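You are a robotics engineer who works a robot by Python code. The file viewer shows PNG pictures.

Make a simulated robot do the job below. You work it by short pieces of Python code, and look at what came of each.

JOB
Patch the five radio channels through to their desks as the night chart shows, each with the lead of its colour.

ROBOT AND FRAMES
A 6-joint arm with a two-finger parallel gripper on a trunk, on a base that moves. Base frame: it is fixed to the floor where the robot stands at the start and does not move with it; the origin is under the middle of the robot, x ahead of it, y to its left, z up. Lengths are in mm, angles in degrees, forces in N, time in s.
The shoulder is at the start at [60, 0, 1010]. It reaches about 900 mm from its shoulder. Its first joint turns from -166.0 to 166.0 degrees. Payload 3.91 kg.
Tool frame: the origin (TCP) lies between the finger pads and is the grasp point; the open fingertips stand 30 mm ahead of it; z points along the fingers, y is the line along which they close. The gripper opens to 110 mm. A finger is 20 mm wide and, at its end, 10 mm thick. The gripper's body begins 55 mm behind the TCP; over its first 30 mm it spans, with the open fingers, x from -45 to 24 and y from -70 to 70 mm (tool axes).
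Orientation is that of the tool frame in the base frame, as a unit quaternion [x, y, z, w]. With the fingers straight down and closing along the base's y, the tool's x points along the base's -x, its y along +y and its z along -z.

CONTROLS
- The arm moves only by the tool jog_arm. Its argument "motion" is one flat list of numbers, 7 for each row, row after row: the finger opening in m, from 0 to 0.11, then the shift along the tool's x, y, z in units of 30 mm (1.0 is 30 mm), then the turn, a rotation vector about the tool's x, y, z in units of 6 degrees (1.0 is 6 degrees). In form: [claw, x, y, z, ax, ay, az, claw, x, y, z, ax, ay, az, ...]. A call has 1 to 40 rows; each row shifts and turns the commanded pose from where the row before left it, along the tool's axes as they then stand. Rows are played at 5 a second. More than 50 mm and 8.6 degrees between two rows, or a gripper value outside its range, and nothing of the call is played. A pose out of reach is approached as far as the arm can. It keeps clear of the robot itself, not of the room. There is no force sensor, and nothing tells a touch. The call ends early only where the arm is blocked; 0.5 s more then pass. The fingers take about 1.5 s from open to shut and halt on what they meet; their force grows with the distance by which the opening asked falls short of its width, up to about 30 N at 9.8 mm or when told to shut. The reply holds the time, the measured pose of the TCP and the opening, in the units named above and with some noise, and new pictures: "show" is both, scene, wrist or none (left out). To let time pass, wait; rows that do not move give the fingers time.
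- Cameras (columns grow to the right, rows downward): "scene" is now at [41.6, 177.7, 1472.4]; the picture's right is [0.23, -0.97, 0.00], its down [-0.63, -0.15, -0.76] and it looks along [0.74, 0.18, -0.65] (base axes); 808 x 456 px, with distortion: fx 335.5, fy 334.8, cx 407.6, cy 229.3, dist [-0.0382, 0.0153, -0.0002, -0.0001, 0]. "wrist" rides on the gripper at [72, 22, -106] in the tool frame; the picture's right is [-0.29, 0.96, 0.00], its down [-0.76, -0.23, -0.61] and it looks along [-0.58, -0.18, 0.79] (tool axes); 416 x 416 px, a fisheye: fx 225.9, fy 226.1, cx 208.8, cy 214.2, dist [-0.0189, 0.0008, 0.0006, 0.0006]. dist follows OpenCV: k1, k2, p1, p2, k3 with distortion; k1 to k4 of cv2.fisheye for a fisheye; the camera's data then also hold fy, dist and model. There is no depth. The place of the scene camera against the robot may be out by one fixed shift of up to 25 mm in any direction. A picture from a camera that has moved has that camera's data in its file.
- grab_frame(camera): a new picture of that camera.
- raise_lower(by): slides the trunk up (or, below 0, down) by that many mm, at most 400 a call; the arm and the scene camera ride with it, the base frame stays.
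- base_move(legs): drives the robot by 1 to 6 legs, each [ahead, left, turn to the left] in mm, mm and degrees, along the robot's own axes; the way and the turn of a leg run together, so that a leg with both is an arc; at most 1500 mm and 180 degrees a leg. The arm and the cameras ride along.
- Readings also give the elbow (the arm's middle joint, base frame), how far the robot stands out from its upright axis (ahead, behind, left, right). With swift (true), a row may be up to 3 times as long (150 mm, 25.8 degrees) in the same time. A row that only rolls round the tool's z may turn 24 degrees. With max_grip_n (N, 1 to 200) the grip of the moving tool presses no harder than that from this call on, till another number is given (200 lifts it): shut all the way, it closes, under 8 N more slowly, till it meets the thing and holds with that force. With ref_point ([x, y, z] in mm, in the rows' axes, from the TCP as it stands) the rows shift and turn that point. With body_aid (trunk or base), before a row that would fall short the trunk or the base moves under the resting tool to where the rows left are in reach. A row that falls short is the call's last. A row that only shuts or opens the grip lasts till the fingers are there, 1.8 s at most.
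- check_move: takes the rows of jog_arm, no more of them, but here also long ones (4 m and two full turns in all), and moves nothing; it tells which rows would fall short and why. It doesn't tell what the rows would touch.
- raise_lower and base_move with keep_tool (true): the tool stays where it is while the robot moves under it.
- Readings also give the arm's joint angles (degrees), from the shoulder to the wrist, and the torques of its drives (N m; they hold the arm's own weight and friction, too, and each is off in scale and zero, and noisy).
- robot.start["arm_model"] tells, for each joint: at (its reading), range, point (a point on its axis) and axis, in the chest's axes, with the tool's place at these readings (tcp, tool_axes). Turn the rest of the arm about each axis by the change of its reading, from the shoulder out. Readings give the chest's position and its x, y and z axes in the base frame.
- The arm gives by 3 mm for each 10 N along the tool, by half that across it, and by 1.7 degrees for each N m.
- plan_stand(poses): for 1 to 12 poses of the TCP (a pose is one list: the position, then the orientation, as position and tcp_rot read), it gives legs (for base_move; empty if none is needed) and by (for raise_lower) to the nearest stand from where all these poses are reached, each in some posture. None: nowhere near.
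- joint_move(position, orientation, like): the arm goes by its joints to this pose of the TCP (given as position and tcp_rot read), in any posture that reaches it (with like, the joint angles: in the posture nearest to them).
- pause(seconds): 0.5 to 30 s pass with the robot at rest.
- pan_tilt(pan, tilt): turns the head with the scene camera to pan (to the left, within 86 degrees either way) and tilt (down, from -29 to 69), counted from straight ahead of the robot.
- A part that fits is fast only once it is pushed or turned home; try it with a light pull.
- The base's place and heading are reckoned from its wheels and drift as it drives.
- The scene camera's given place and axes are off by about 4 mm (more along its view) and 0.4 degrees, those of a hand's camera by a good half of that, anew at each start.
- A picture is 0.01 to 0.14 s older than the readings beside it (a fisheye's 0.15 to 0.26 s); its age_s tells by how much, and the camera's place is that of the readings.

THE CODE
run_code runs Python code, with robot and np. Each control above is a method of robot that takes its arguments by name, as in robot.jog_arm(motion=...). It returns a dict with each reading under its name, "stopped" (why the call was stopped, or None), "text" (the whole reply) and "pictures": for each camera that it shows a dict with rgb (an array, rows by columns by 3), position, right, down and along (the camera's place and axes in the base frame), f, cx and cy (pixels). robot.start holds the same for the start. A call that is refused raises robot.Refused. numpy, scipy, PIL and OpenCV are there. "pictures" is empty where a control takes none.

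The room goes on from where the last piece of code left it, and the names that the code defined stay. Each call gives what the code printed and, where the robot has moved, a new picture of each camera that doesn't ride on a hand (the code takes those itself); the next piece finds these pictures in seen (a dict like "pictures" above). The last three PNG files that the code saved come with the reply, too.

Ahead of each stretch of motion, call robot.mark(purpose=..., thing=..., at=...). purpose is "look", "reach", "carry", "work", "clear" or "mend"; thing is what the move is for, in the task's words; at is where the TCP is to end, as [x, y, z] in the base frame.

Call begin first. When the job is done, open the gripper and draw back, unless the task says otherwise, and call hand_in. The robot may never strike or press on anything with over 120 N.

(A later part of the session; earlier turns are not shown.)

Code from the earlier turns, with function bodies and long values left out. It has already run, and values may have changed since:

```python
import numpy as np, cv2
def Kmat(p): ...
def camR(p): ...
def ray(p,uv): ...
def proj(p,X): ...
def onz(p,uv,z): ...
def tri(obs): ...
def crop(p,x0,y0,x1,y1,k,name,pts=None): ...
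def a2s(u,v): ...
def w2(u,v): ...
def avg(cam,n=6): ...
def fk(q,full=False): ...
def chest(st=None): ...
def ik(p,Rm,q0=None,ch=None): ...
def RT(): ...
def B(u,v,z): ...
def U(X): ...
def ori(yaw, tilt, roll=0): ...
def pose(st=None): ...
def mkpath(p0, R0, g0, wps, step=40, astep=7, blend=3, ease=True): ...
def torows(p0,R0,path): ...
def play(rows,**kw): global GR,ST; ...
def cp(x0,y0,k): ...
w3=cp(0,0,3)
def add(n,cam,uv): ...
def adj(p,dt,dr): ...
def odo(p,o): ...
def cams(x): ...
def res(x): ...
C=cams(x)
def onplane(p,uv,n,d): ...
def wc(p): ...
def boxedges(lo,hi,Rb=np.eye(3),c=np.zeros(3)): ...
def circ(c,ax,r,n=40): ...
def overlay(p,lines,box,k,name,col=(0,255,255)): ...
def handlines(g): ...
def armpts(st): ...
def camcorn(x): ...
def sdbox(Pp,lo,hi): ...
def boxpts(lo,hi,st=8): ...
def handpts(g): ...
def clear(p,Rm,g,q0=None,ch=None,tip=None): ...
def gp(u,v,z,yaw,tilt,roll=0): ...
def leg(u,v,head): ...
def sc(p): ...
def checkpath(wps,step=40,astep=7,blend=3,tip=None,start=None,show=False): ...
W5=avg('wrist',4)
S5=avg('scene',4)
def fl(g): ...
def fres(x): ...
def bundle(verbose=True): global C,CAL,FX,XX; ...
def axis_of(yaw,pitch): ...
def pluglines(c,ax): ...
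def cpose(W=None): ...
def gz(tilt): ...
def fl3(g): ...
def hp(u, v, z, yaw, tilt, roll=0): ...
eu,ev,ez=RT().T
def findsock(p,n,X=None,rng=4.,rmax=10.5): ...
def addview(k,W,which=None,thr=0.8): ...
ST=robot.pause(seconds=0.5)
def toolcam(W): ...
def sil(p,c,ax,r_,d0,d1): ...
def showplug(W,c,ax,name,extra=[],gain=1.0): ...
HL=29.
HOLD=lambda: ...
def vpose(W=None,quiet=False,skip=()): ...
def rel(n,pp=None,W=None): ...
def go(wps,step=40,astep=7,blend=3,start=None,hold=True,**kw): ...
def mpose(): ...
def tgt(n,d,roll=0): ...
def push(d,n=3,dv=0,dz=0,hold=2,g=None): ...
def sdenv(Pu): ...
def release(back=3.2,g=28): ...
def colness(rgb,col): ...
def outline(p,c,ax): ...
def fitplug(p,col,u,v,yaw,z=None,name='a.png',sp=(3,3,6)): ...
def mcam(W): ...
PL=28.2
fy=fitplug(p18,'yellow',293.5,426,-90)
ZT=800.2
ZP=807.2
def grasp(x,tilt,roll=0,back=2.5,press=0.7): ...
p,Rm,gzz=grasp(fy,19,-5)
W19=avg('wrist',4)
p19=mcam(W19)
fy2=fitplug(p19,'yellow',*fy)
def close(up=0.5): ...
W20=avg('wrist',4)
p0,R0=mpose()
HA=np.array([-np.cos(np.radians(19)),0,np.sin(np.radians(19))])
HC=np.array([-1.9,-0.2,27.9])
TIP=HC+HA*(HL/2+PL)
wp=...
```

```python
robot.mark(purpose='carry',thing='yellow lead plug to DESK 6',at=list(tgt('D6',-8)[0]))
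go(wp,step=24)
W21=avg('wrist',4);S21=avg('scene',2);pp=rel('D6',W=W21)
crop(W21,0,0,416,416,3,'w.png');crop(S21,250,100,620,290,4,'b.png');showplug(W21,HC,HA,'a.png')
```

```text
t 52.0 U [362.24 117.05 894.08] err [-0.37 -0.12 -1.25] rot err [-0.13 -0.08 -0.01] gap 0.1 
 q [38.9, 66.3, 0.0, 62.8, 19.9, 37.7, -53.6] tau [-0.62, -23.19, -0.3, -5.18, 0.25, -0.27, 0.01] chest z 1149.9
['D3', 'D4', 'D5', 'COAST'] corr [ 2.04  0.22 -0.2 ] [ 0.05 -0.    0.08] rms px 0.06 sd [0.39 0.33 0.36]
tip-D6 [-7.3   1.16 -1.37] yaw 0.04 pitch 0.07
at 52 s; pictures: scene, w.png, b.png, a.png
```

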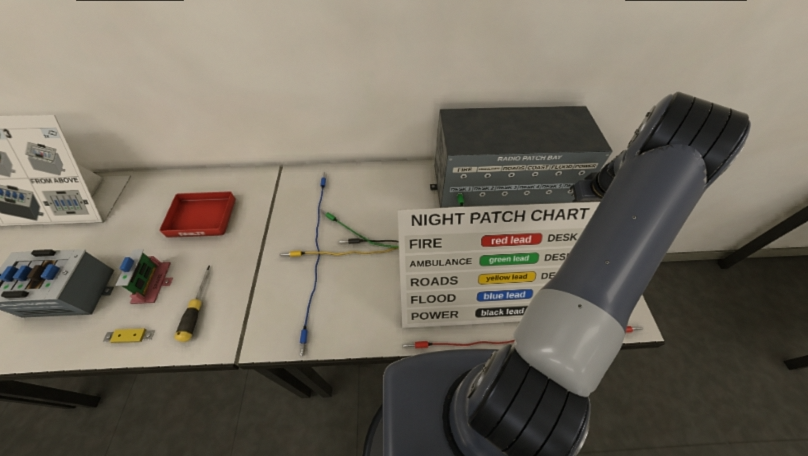

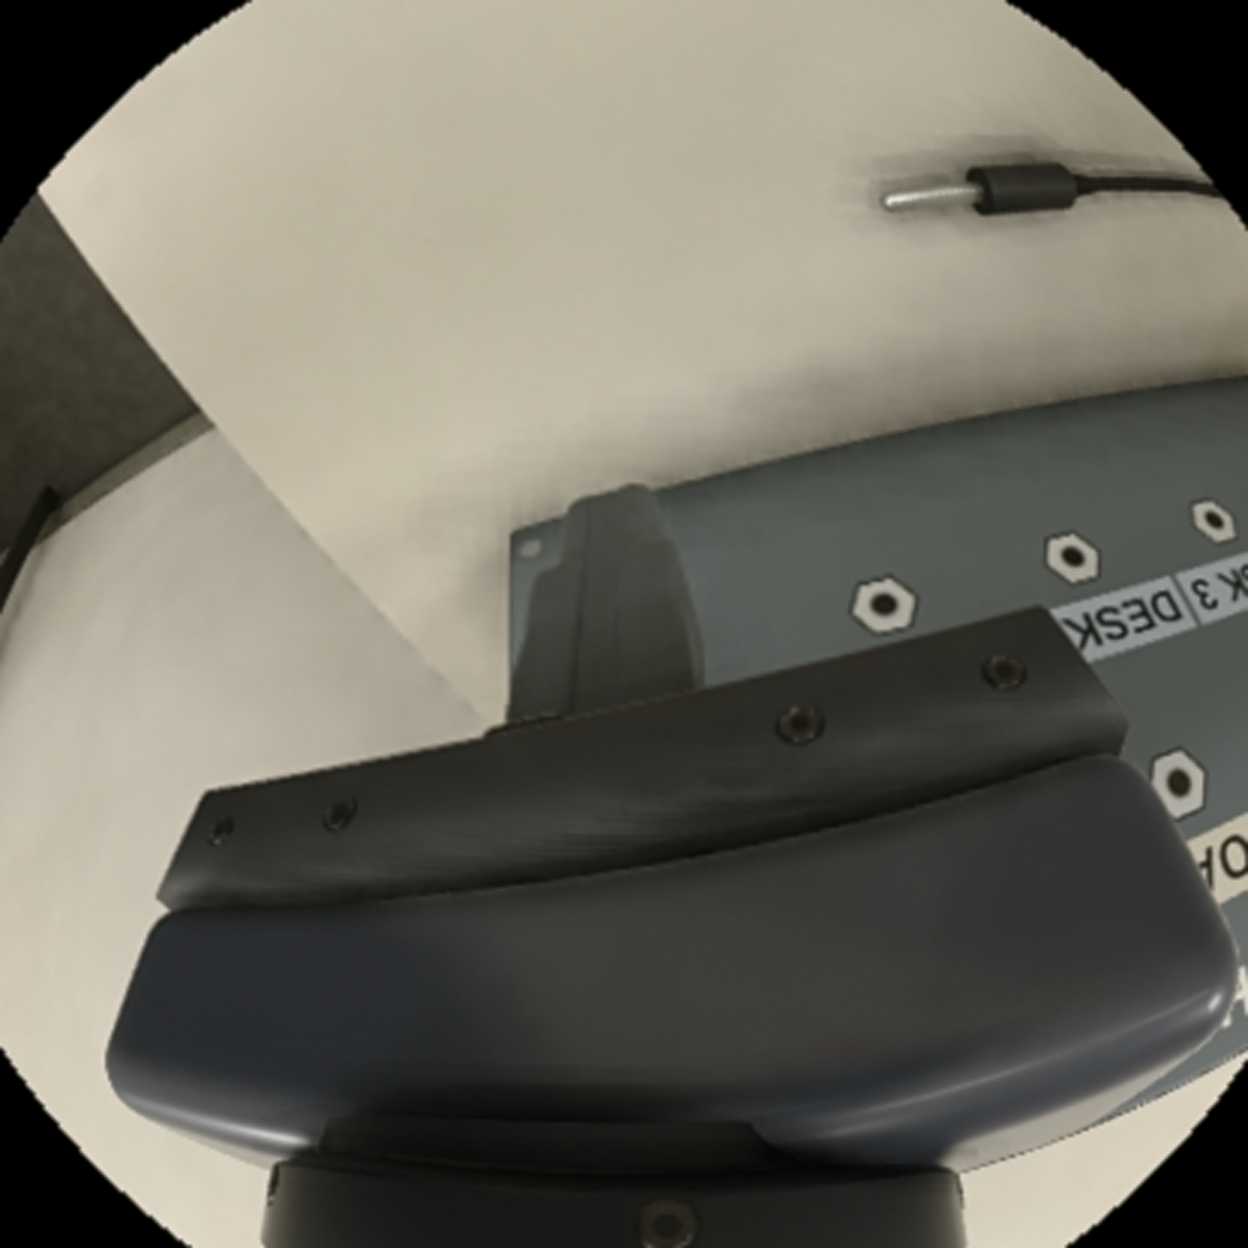

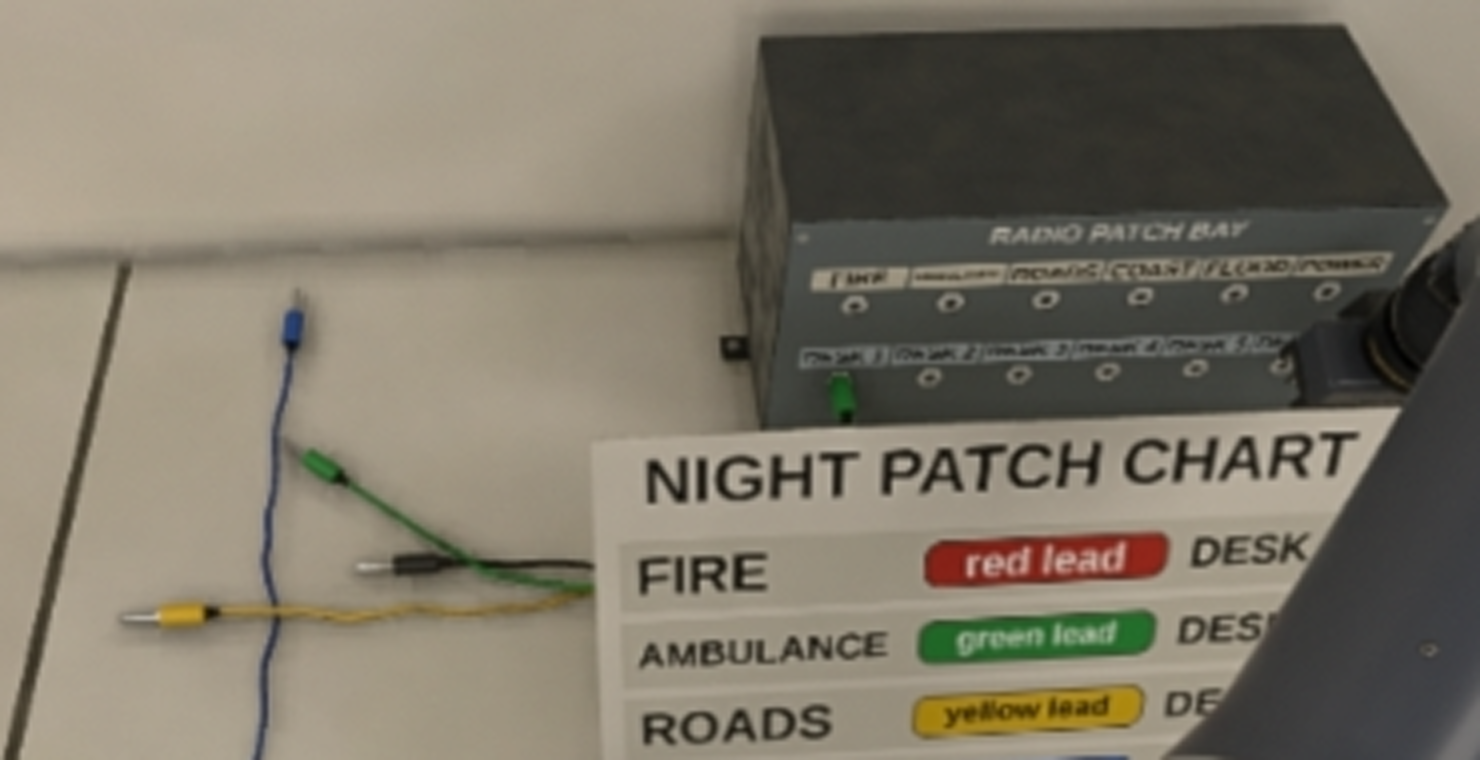

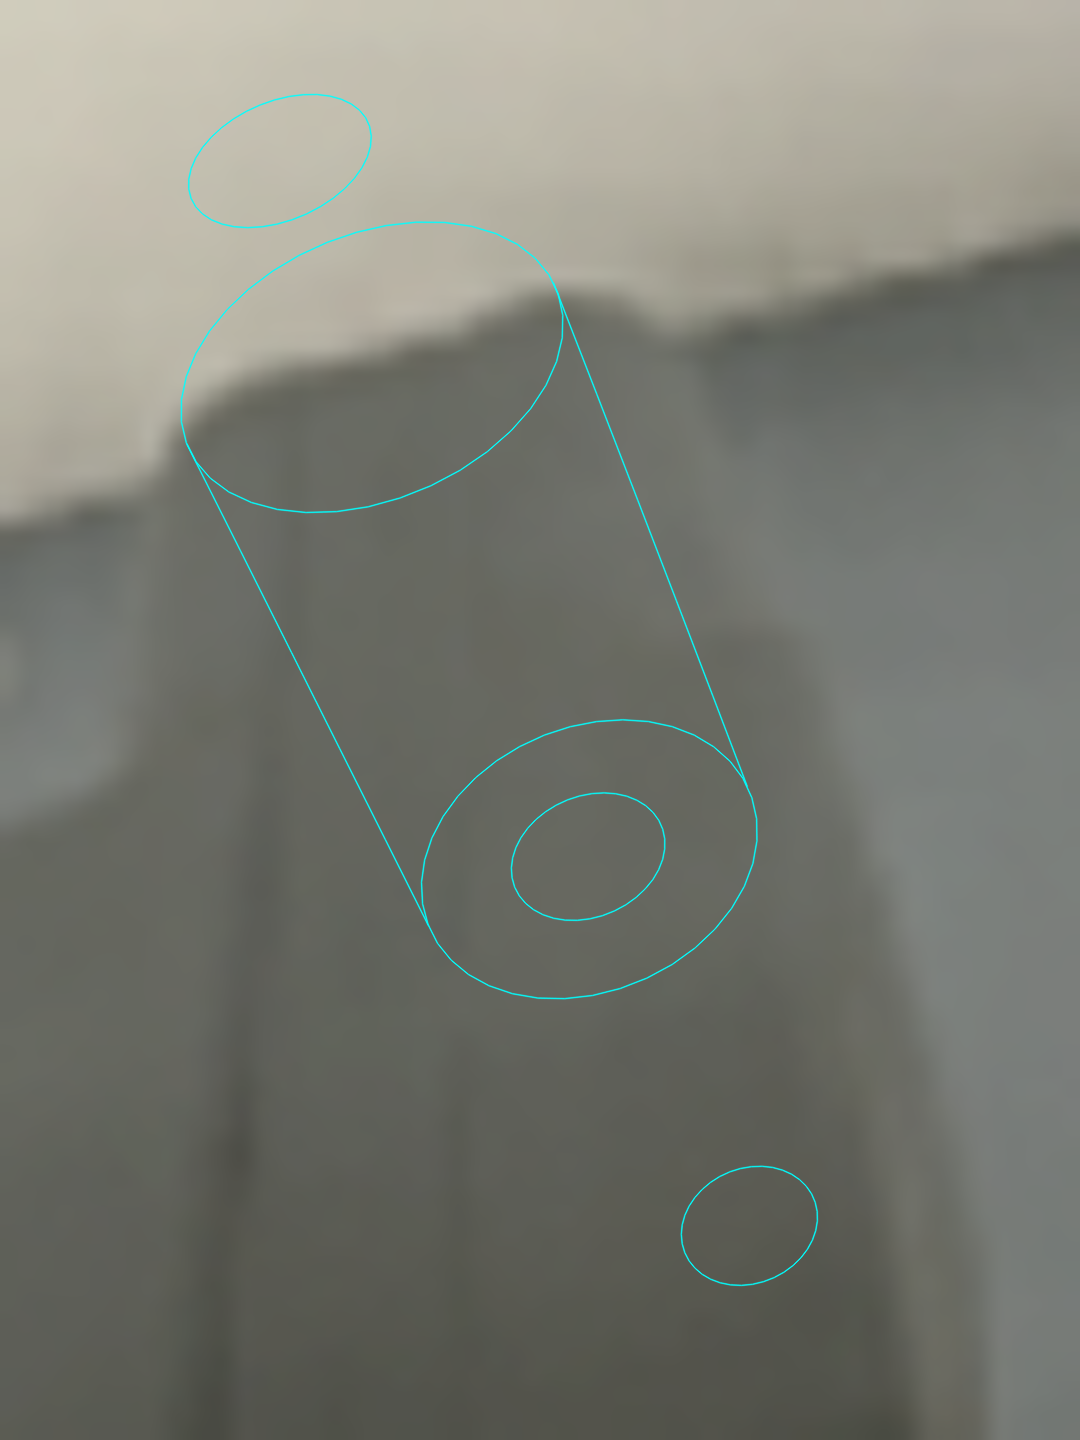

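```python
c5=C['W5'];tc=toolcam(W5);R5=camR(c5)@camR(tc).T;p5=c5['position']-R5@tc['position']
L=boxedges((-45,-18,-98),(-22,18,-70))+boxedges((-22,-55,-96),(24,55,-66))+fl(36)
S5b=dict(S5);S5b['rgb']=np.clip(255*(S5['rgb']/255.)**0.6,0,255).astype(np.uint8)
overlay(sc(S5b),[l@R5.T+p5 for l in L],(335,150,415,230),16,'a.png')
crop(S5b,335,150,415,230,16,'b.png')
```

```text
at 52 s; pictures: a.png, b.png
```

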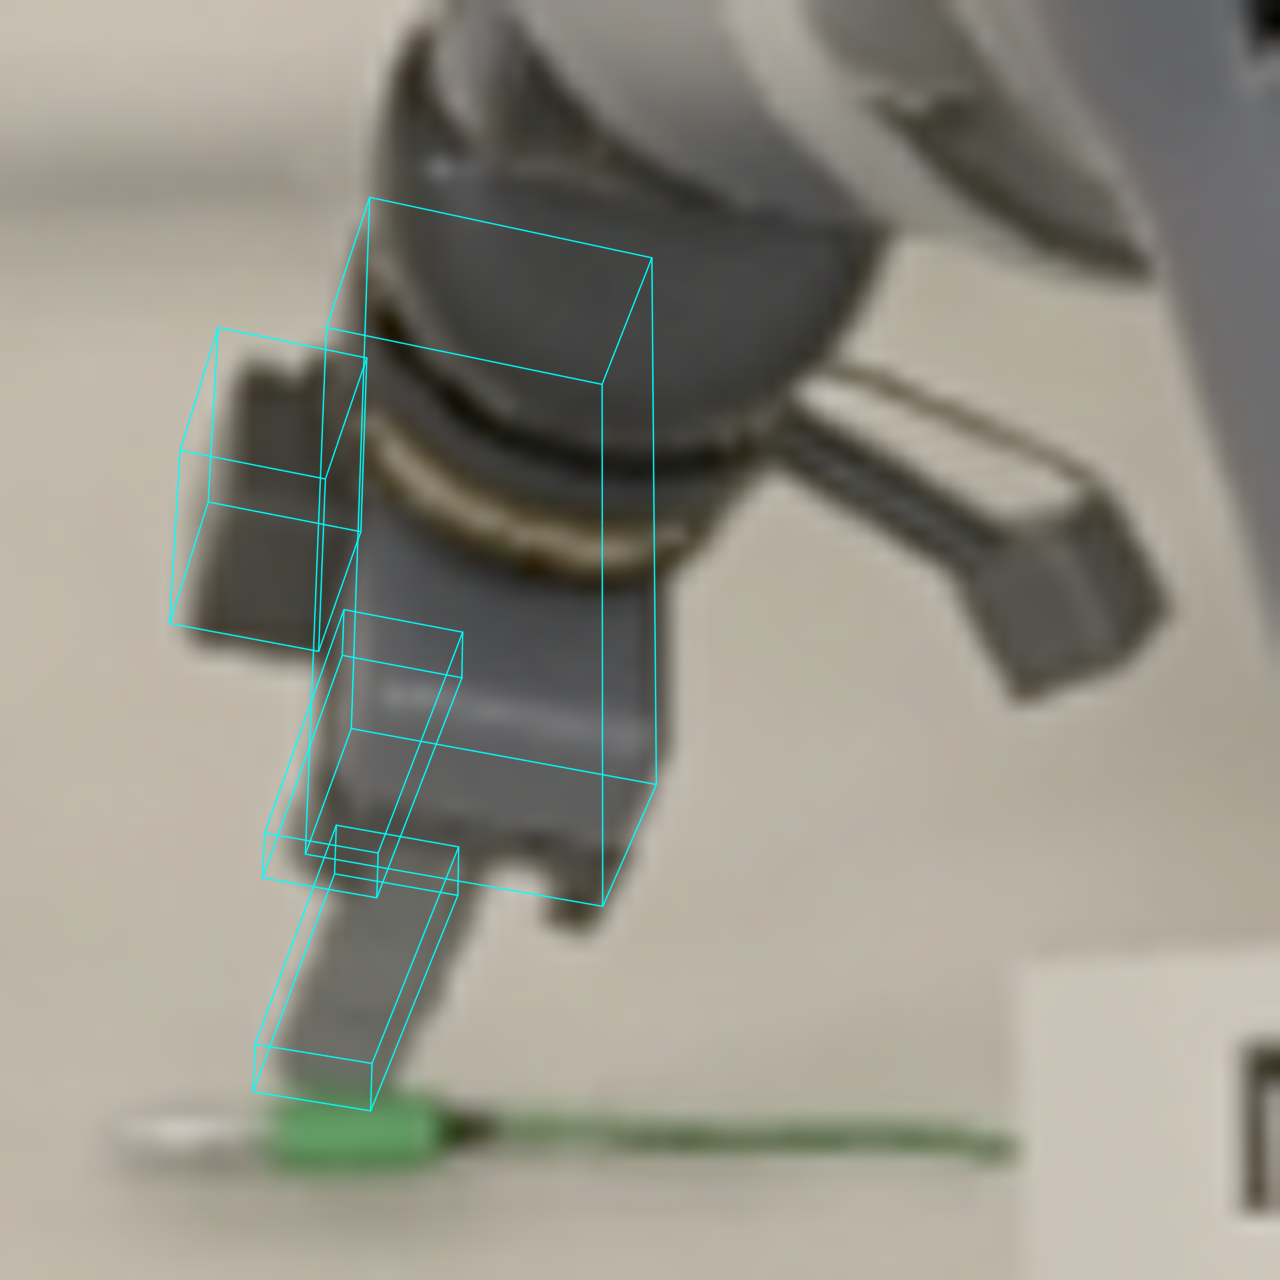

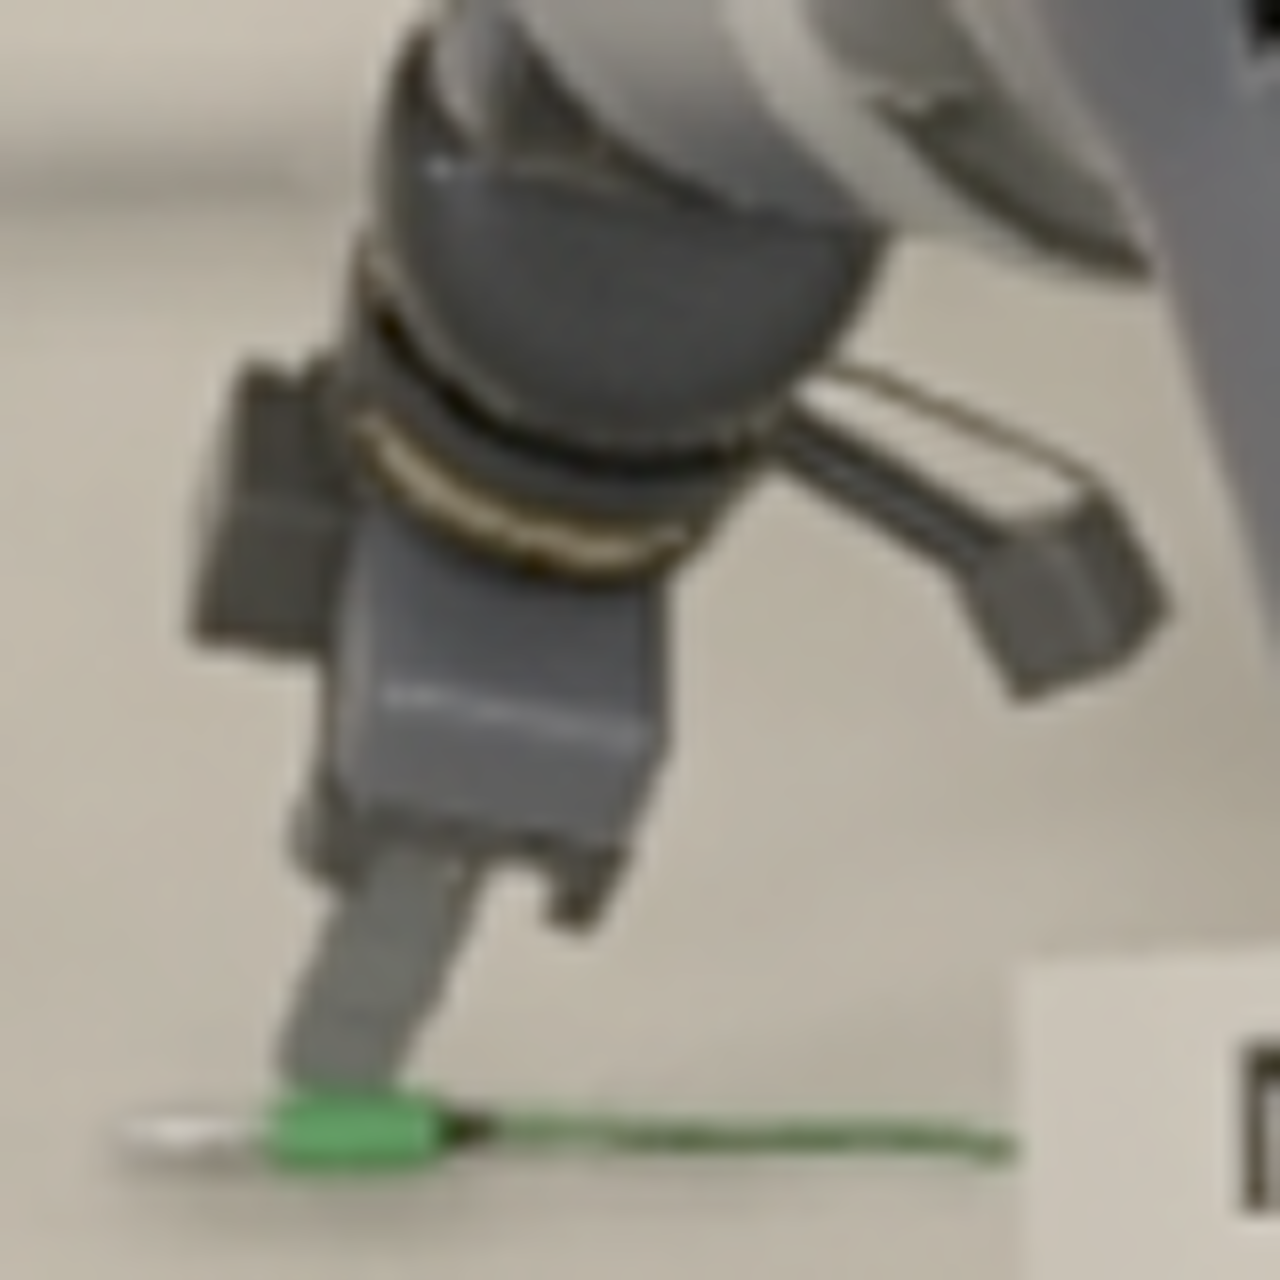

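```python
GZ=26.
wp=[(*gp(352,170,885,-15,18,0),20),(*gp(330,280,890,-60,18,-3),28),(*gp(300,398,884,-90,18,-5),28)]
checkpath(wp,step=32)
robot.mark(purpose='mend',thing='yellow lead plug, which slipped from the fingers',at=list(gp(295,400,ZP,-90,18,0)[0]))
go(wp,step=32)
W22=avg('wrist',4);crop(W22,0,0,416,416,3,'w.png')
```

```text
rows 16 clear [((27.5, 3), 'neck/chart'), ((27.5, 4), 'cam/gus'), ((30.3, 8), 'body/bay'), ((30.4, 3), 'cam/chart'), ((31.9, 3), 'fore/chart')]
qmin [ -0.  54.   0.  63. -30.  24. -54.] qmax [ 39.  66.   0.  88.  20.  46. 108.] dq [ 4.  3.  0.  5.  8.  4. 17.]
t 56.7 U [302.04 405.28 908.52] err [-0.11 -0.75 -0.12] rot err [-0.11  0.16  0.22] gap 27.4 
 q [0.2, 54.5, 0.0, 87.4, -25.2, 45.8, 108.2] tau [0.33, -18.49, -0.15, -3.6, -0.25, 0.1, 0.02] chest z 1148.7
at 57 s; pictures: scene, w.png
```

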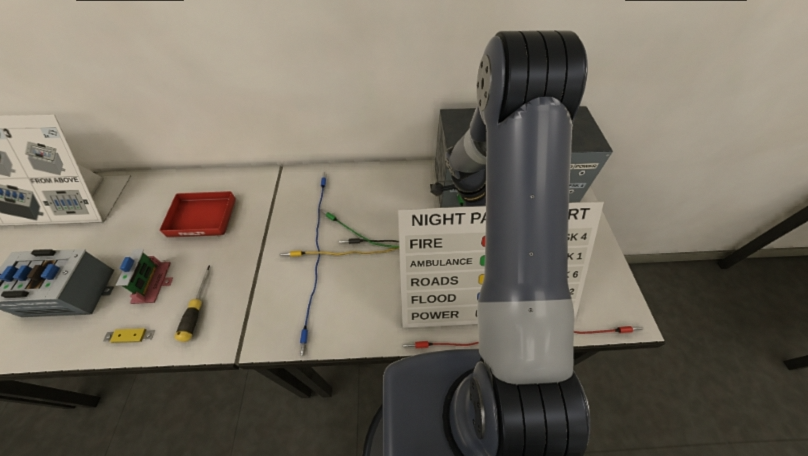

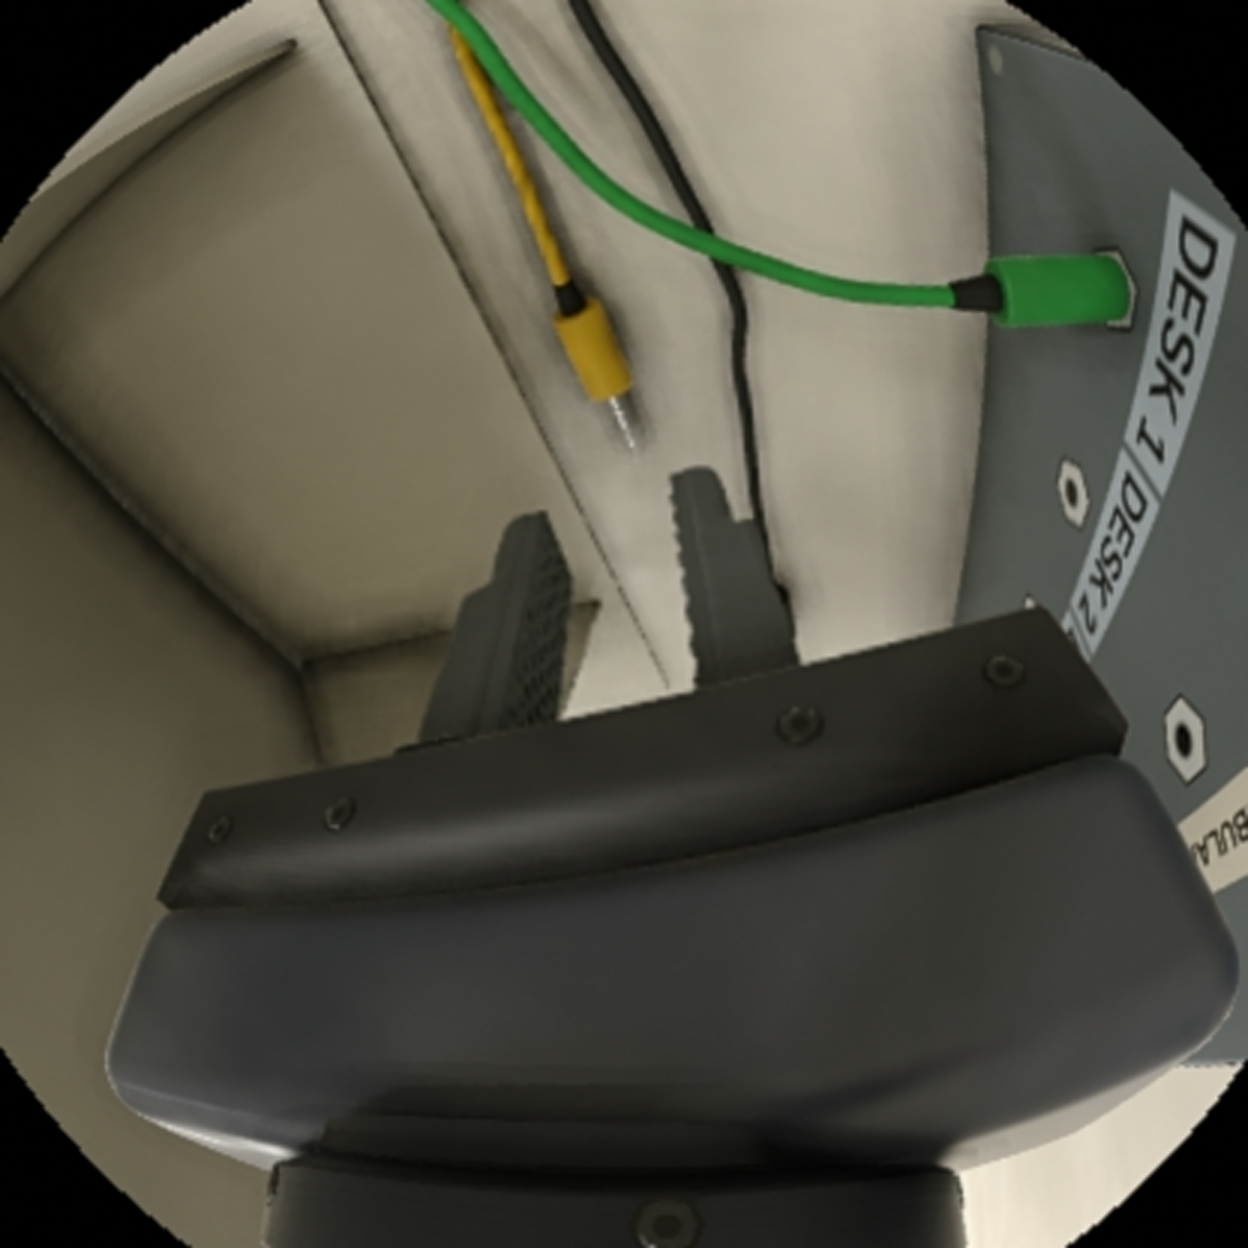

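```python
p22=mcam(W22);c=U(onz(p22,w3(593,350),ZP));fy=fitplug(p22,'yellow',c[0],c[1],-90)
print('black',[U(onz(p22,w3(*q),803)) for q in[(765,560),(745,420),(738,320),(700,220)]])
print('plate edge',[U(onz(p22,w3(*q),802)) for q in[(320,0),(500,330),(668,685)]], 'gusset feet',U(onz(p22,w3(296,42),803)),U(onz(p22,w3(600,602),803)))
for du in(0,8,14,18):
  for ro in(0,-2,-5):
    p,Rm,gzz=grasp([fy[0]+du,fy[1],-90],18,ro,back=3.5);print(du,ro,round(gzz,1),clear(p,Rm,22)[2][:2])
```

```text
yellow fit [293.   401.47 -87.41]
black [array([329.69, 283.91, 803.  ]), array([332.74, 358.49, 803.  ]), array([337.4 , 397.71, 803.  ]), array([333.61, 432.94, 803.  ])]
plate edge [array([263.1 , 531.97, 802.  ]), array([267.2 , 414.45, 802.  ]), array([266.79, 194.98, 802.  ])] gusset feet [252.64 524.16 803.  ] [254.87 276.04 803.  ]
0 0 25.9 [(3.2, 'fore/chart'), (32.5, 'body/D1')]
0 -2 26.4 [(9.1, 'fore/chart'), (29.6, 'body/D1')]
0 -5 27.2 [(17.2, 'fore/chart'), (25.3, 'body/D1')]
8 0 25.9 [(9.2, 'fore/chart'), (24.8, 'body/D1')]
8 -2 26.4 [(14.8, 'fore/chart'), (21.8, 'body/D1')]
8 -5 27.2 [(17.4, 'body/D1'), (22.7, 'fore/chart')]
14 0 25.9 [(13.5, 'fore/chart'), (19.1, 'body/D1')]
14 -2 26.4 [(16.1, 'body/D1'), (18.8, 'fore/chart')]
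14 -5 27.2 [(11.6, 'body/D1'), (26.6, 'fore/chart')]
18 0 25.9 [(15.5, 'body/D1'), (16.2, 'fore/chart')]
18 -2 26.4 [(12.5, 'body/D1'), (21.5, 'fore/chart')]
18 -5 27.2 [(8.0, 'body/D1'), (29.0, 'fore/chart')]
at 57 s; pictures: a.png
```

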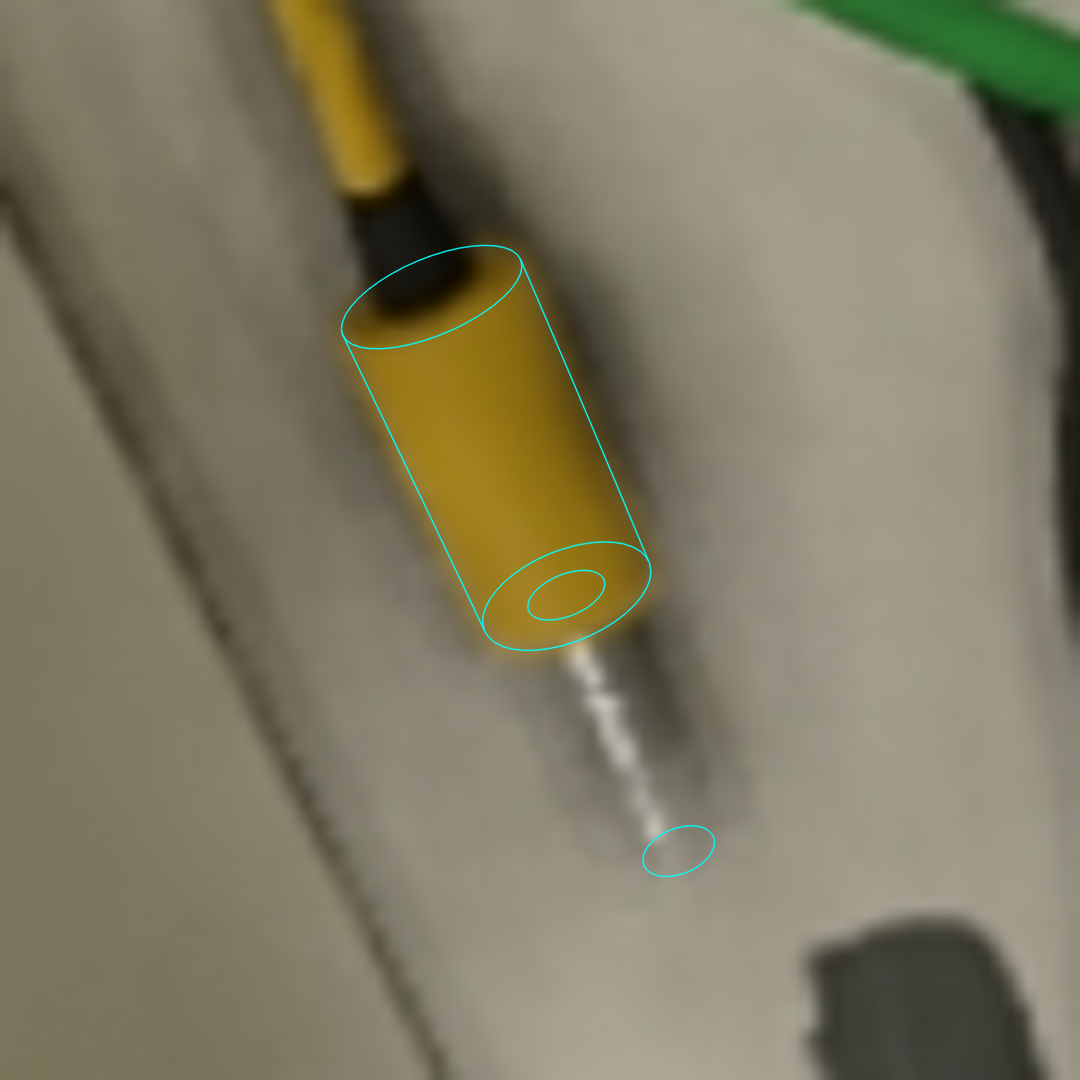

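```python
pa,Ra,_=grasp([fy[0]+6,fy[1],-89],18,-2,back=3.2,press=-6)
p,Rm,gzz=grasp([fy[0]+11,fy[1],-89],18,0,back=3.2,press=1.0)
wp=[(pa+Ra@[0,0,-10],Ra,34,22),(pa,Ra,34,10),(p,Rm,28,6)]
checkpath(wp,blend=1.5)
go(wp,blend=1.5)
W23=avg('wrist',4);p23=mcam(W23)
fy2=fitplug(p23,'yellow',fy[0]+4,fy[1],-89)
p0,R0=mpose();print('handle in tool',R0.T@(B(fy2[0],fy2[1],ZP)-p0),R0.T@axis_of(fy2[2],0),gzz)
```

```text
rows 7 clear [((10.5, 6), 'fore/chart'), ((22.5, 6), 'body/D1'), ((42.4, 2), 'neck/chart'), ((44.5, 0), 'body/chart'), ((44.9, 6), 'fore/gus')]
qmin [ -1.  54.   0.  87. -34.  33. 108.] qmax [  0.  64.   0.  88. -25.  46. 120.] dq [1. 3. 0. 0. 2. 3. 3.]
t 58.9 U [305.23 413.39 831.85] err [1.42 0.72 1.03] rot err [-0.01  0.03  0.05] gap 28.4 
 q [-0.8, 63.9, 0.0, 87.4, -34.0, 33.3, 119.4] tau [0.38, -17.11, -0.09, -0.46, -0.03, 0.57, 0.02] chest z 1148.7
yellow fit [299.99 402.72 -85.65]
handle in tool [-2.45 -5.43 26.71] [-0.95  0.06  0.31] 25.88896139266118
at 59 s; pictures: scene, a.png
```

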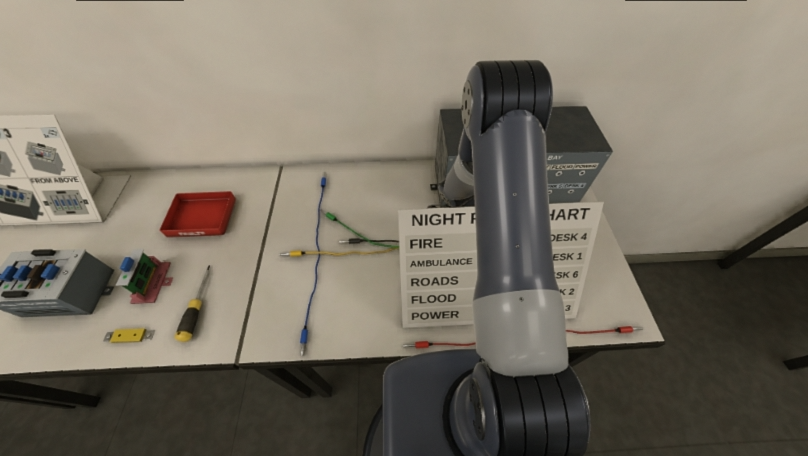

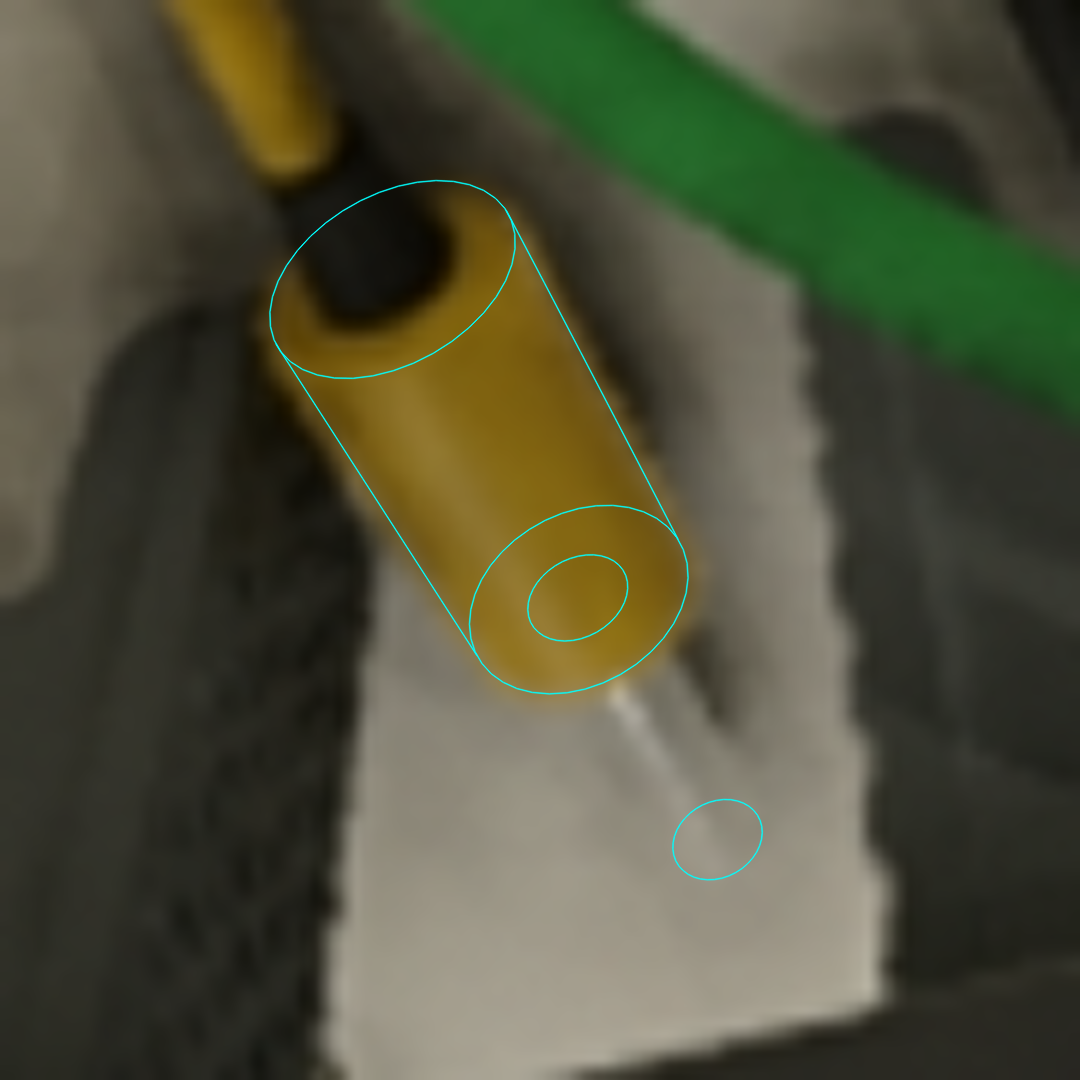

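```python
close(up=0.4)
W24=avg('wrist',4)
HA=np.array([-np.cos(np.radians(18)),0,np.sin(np.radians(18))]);HC=np.array([-2.5,-0.2,26.7])
showplug(W24,HC,HA,'a.png',gain=1.2)
p0,R0=mpose()
robot.mark(purpose='carry',thing='yellow lead plug to DESK 6',at=list(tgt('D6',-8)[0]))
go([(p0+ez*15-ev*8,R0,0)],step=8,blend=1.5)
W25=avg('wrist',4);showplug(W25,HC,HA,'b.png',gain=1.2)
```

```text
gap 13.5 tau [0.34, -18.78, -0.37, -2.39, -0.23, 0.13, -0.03] [303.12 413.26 831.77]
t 61.4 U [303.14 405.27 845.61] err [ 0.02  0.02 -1.17] rot err [-0.01 -0.04  0.14] gap 13.5 
 q [0.3, 61.8, 0.0, 88.5, -33.4, 33.8, 117.6] tau [-0.43, -20.14, -0.3, -2.5, -0.14, 0.21, 0.02] chest z 1148.7
at 61 s; pictures: scene, a.png, b.png
```

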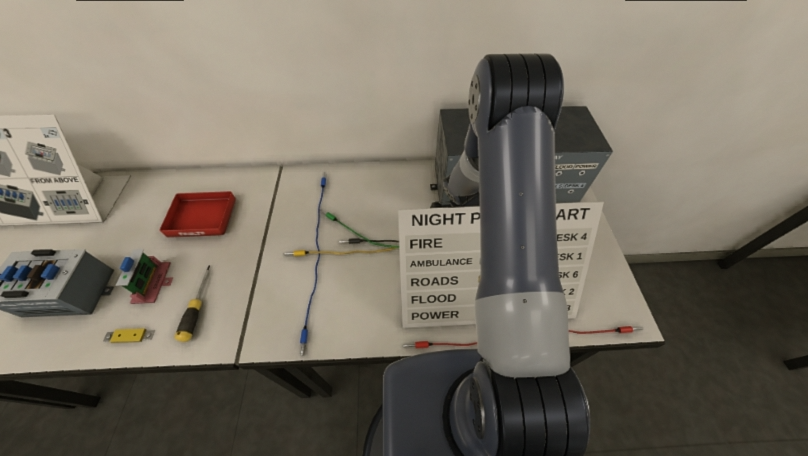

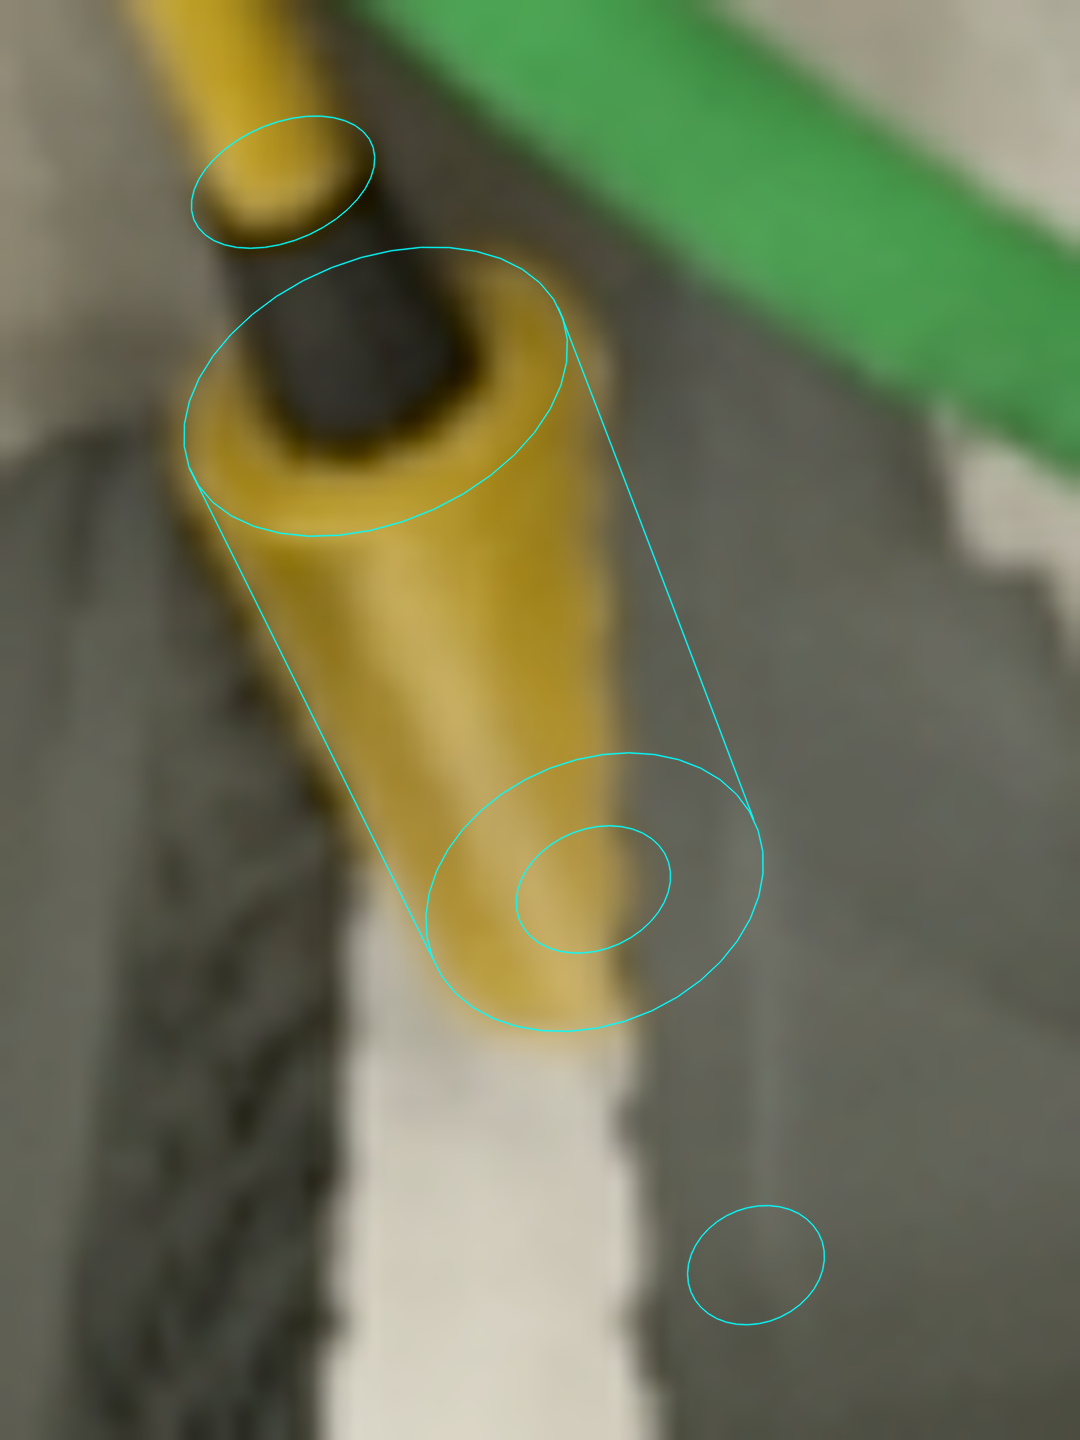

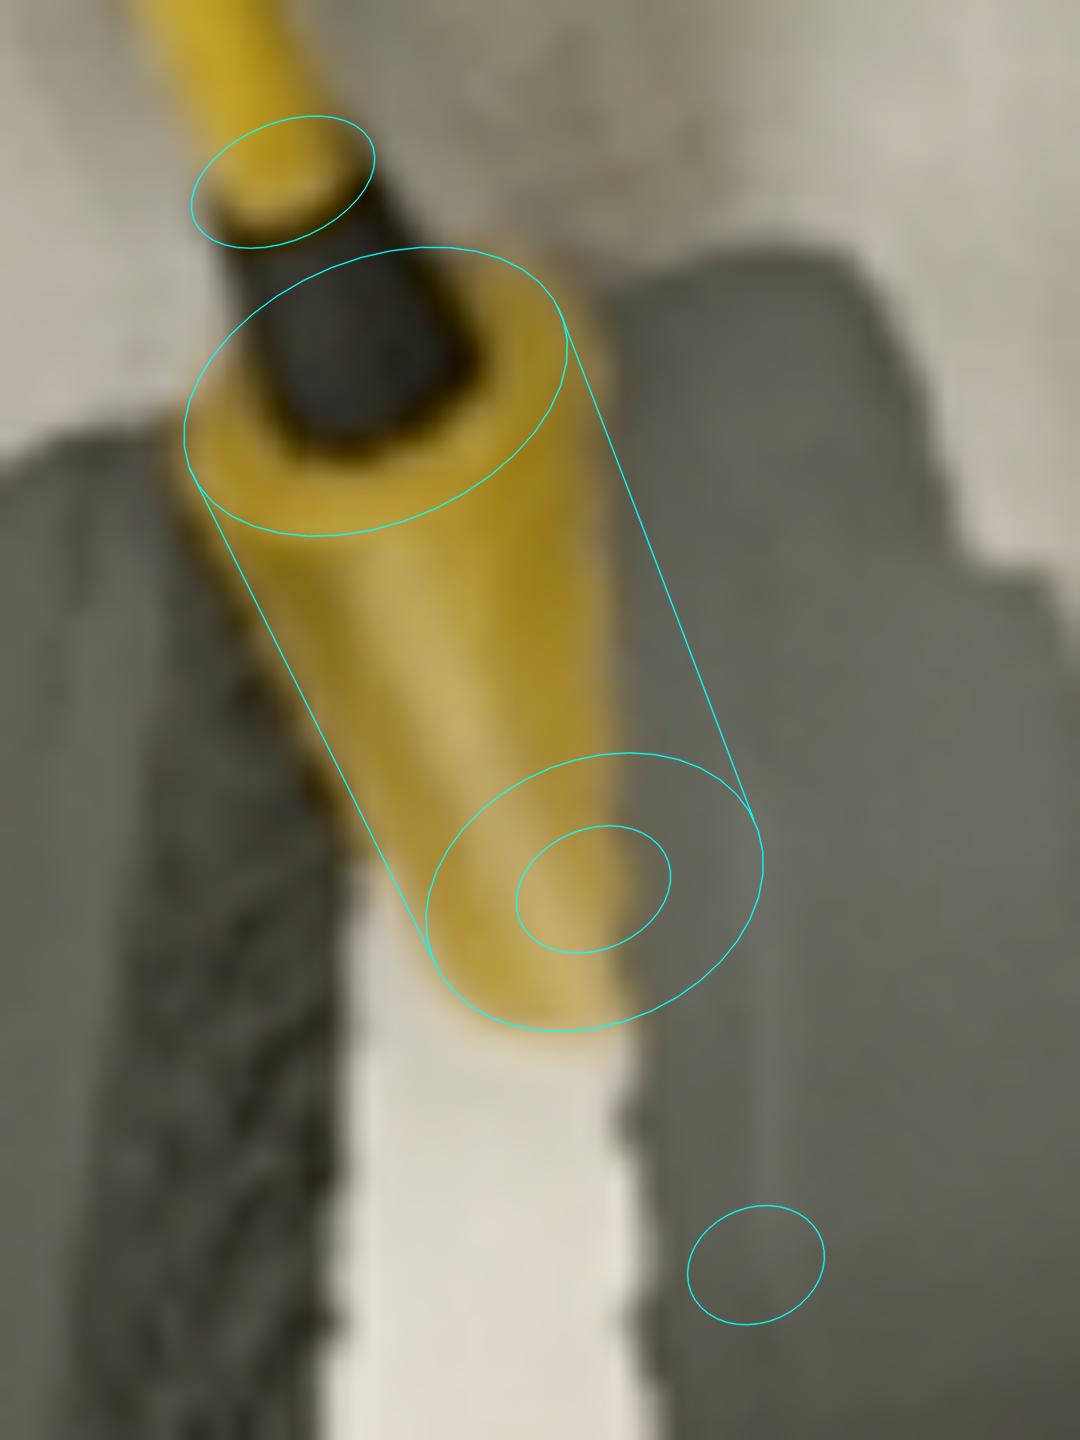

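```python
TIP=HC+HA*(HL/2+PL);GZ=26.
wp1=[(*gp(314,320,840,-80,18,0),0,18)]
go(wp1,step=18,blend=2,hold=False)
if ST['finger_gap']>12:
    wp=[(*gp(342,215,865,-45,18,0),0,24),(*gp(360,135,870,-8,18,0),0,22),(*tgt('D6',-7),0,12)]
    checkpath(wp,step=24,tip=TIP)
    go(wp,step=24)
    W26=avg('wrist',4);S26=avg('scene',2);pp=rel('D6',W=W26)
    crop(W26,0,0,416,416,3,'w.png');crop(S26,250,100,620,290,4,'b.png');showplug(W26,HC,HA,'a.png')
```

```text
t 63.2 U [313.6  328.27 865.81] err [0.99 0.35 1.08] rot err [ 0.23 -0.12 -0.16] gap 13.5 
 q [9.9, 59.5, 0.0, 87.9, -34.6, 31.1, 99.6] tau [-0.19, -19.53, -0.22, -3.57, -0.11, 0.15, -0.02] chest z 1148.7
rows 16 clear [((1.8, 15), 'pin/bay'), ((24.3, 2), 'fore/chart'), ((25.4, 9), 'neck/chart'), ((28.5, 8), 'fore/gus'), ((29.1, 7), 'body/bay')]
qmin [ 10.  58.   0.  62. -35.  22. -52.] qmax [ 38.  66.   0.  88.  18.  39. 100.] dq [ 3.  1.  0.  3.  8.  3. 16.]
t 67.1 U [364.57 116.3  893.89] err [ 0.71 -0.88 -0.3 ] rot err [-0.   -0.16  0.08] gap 13.6 
 q [38.5, 66.7, 0.0, 61.7, 18.2, 38.7, -51.8] tau [0.36, -23.64, -0.21, -5.44, 0.19, -0.38, -0.03] chest z 1150.0
['D4', 'D5', 'COAST'] corr [ 0.66  2.15 -0.45] [0.05 0.02 0.04] rms px 0.04 sd [0.36 0.36 0.36]
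tip-D6 [-5.49  1.6  -0.54] yaw -0.00 pitch 0.10
at 67 s; pictures: scene, w.png, b.png, a.png
```

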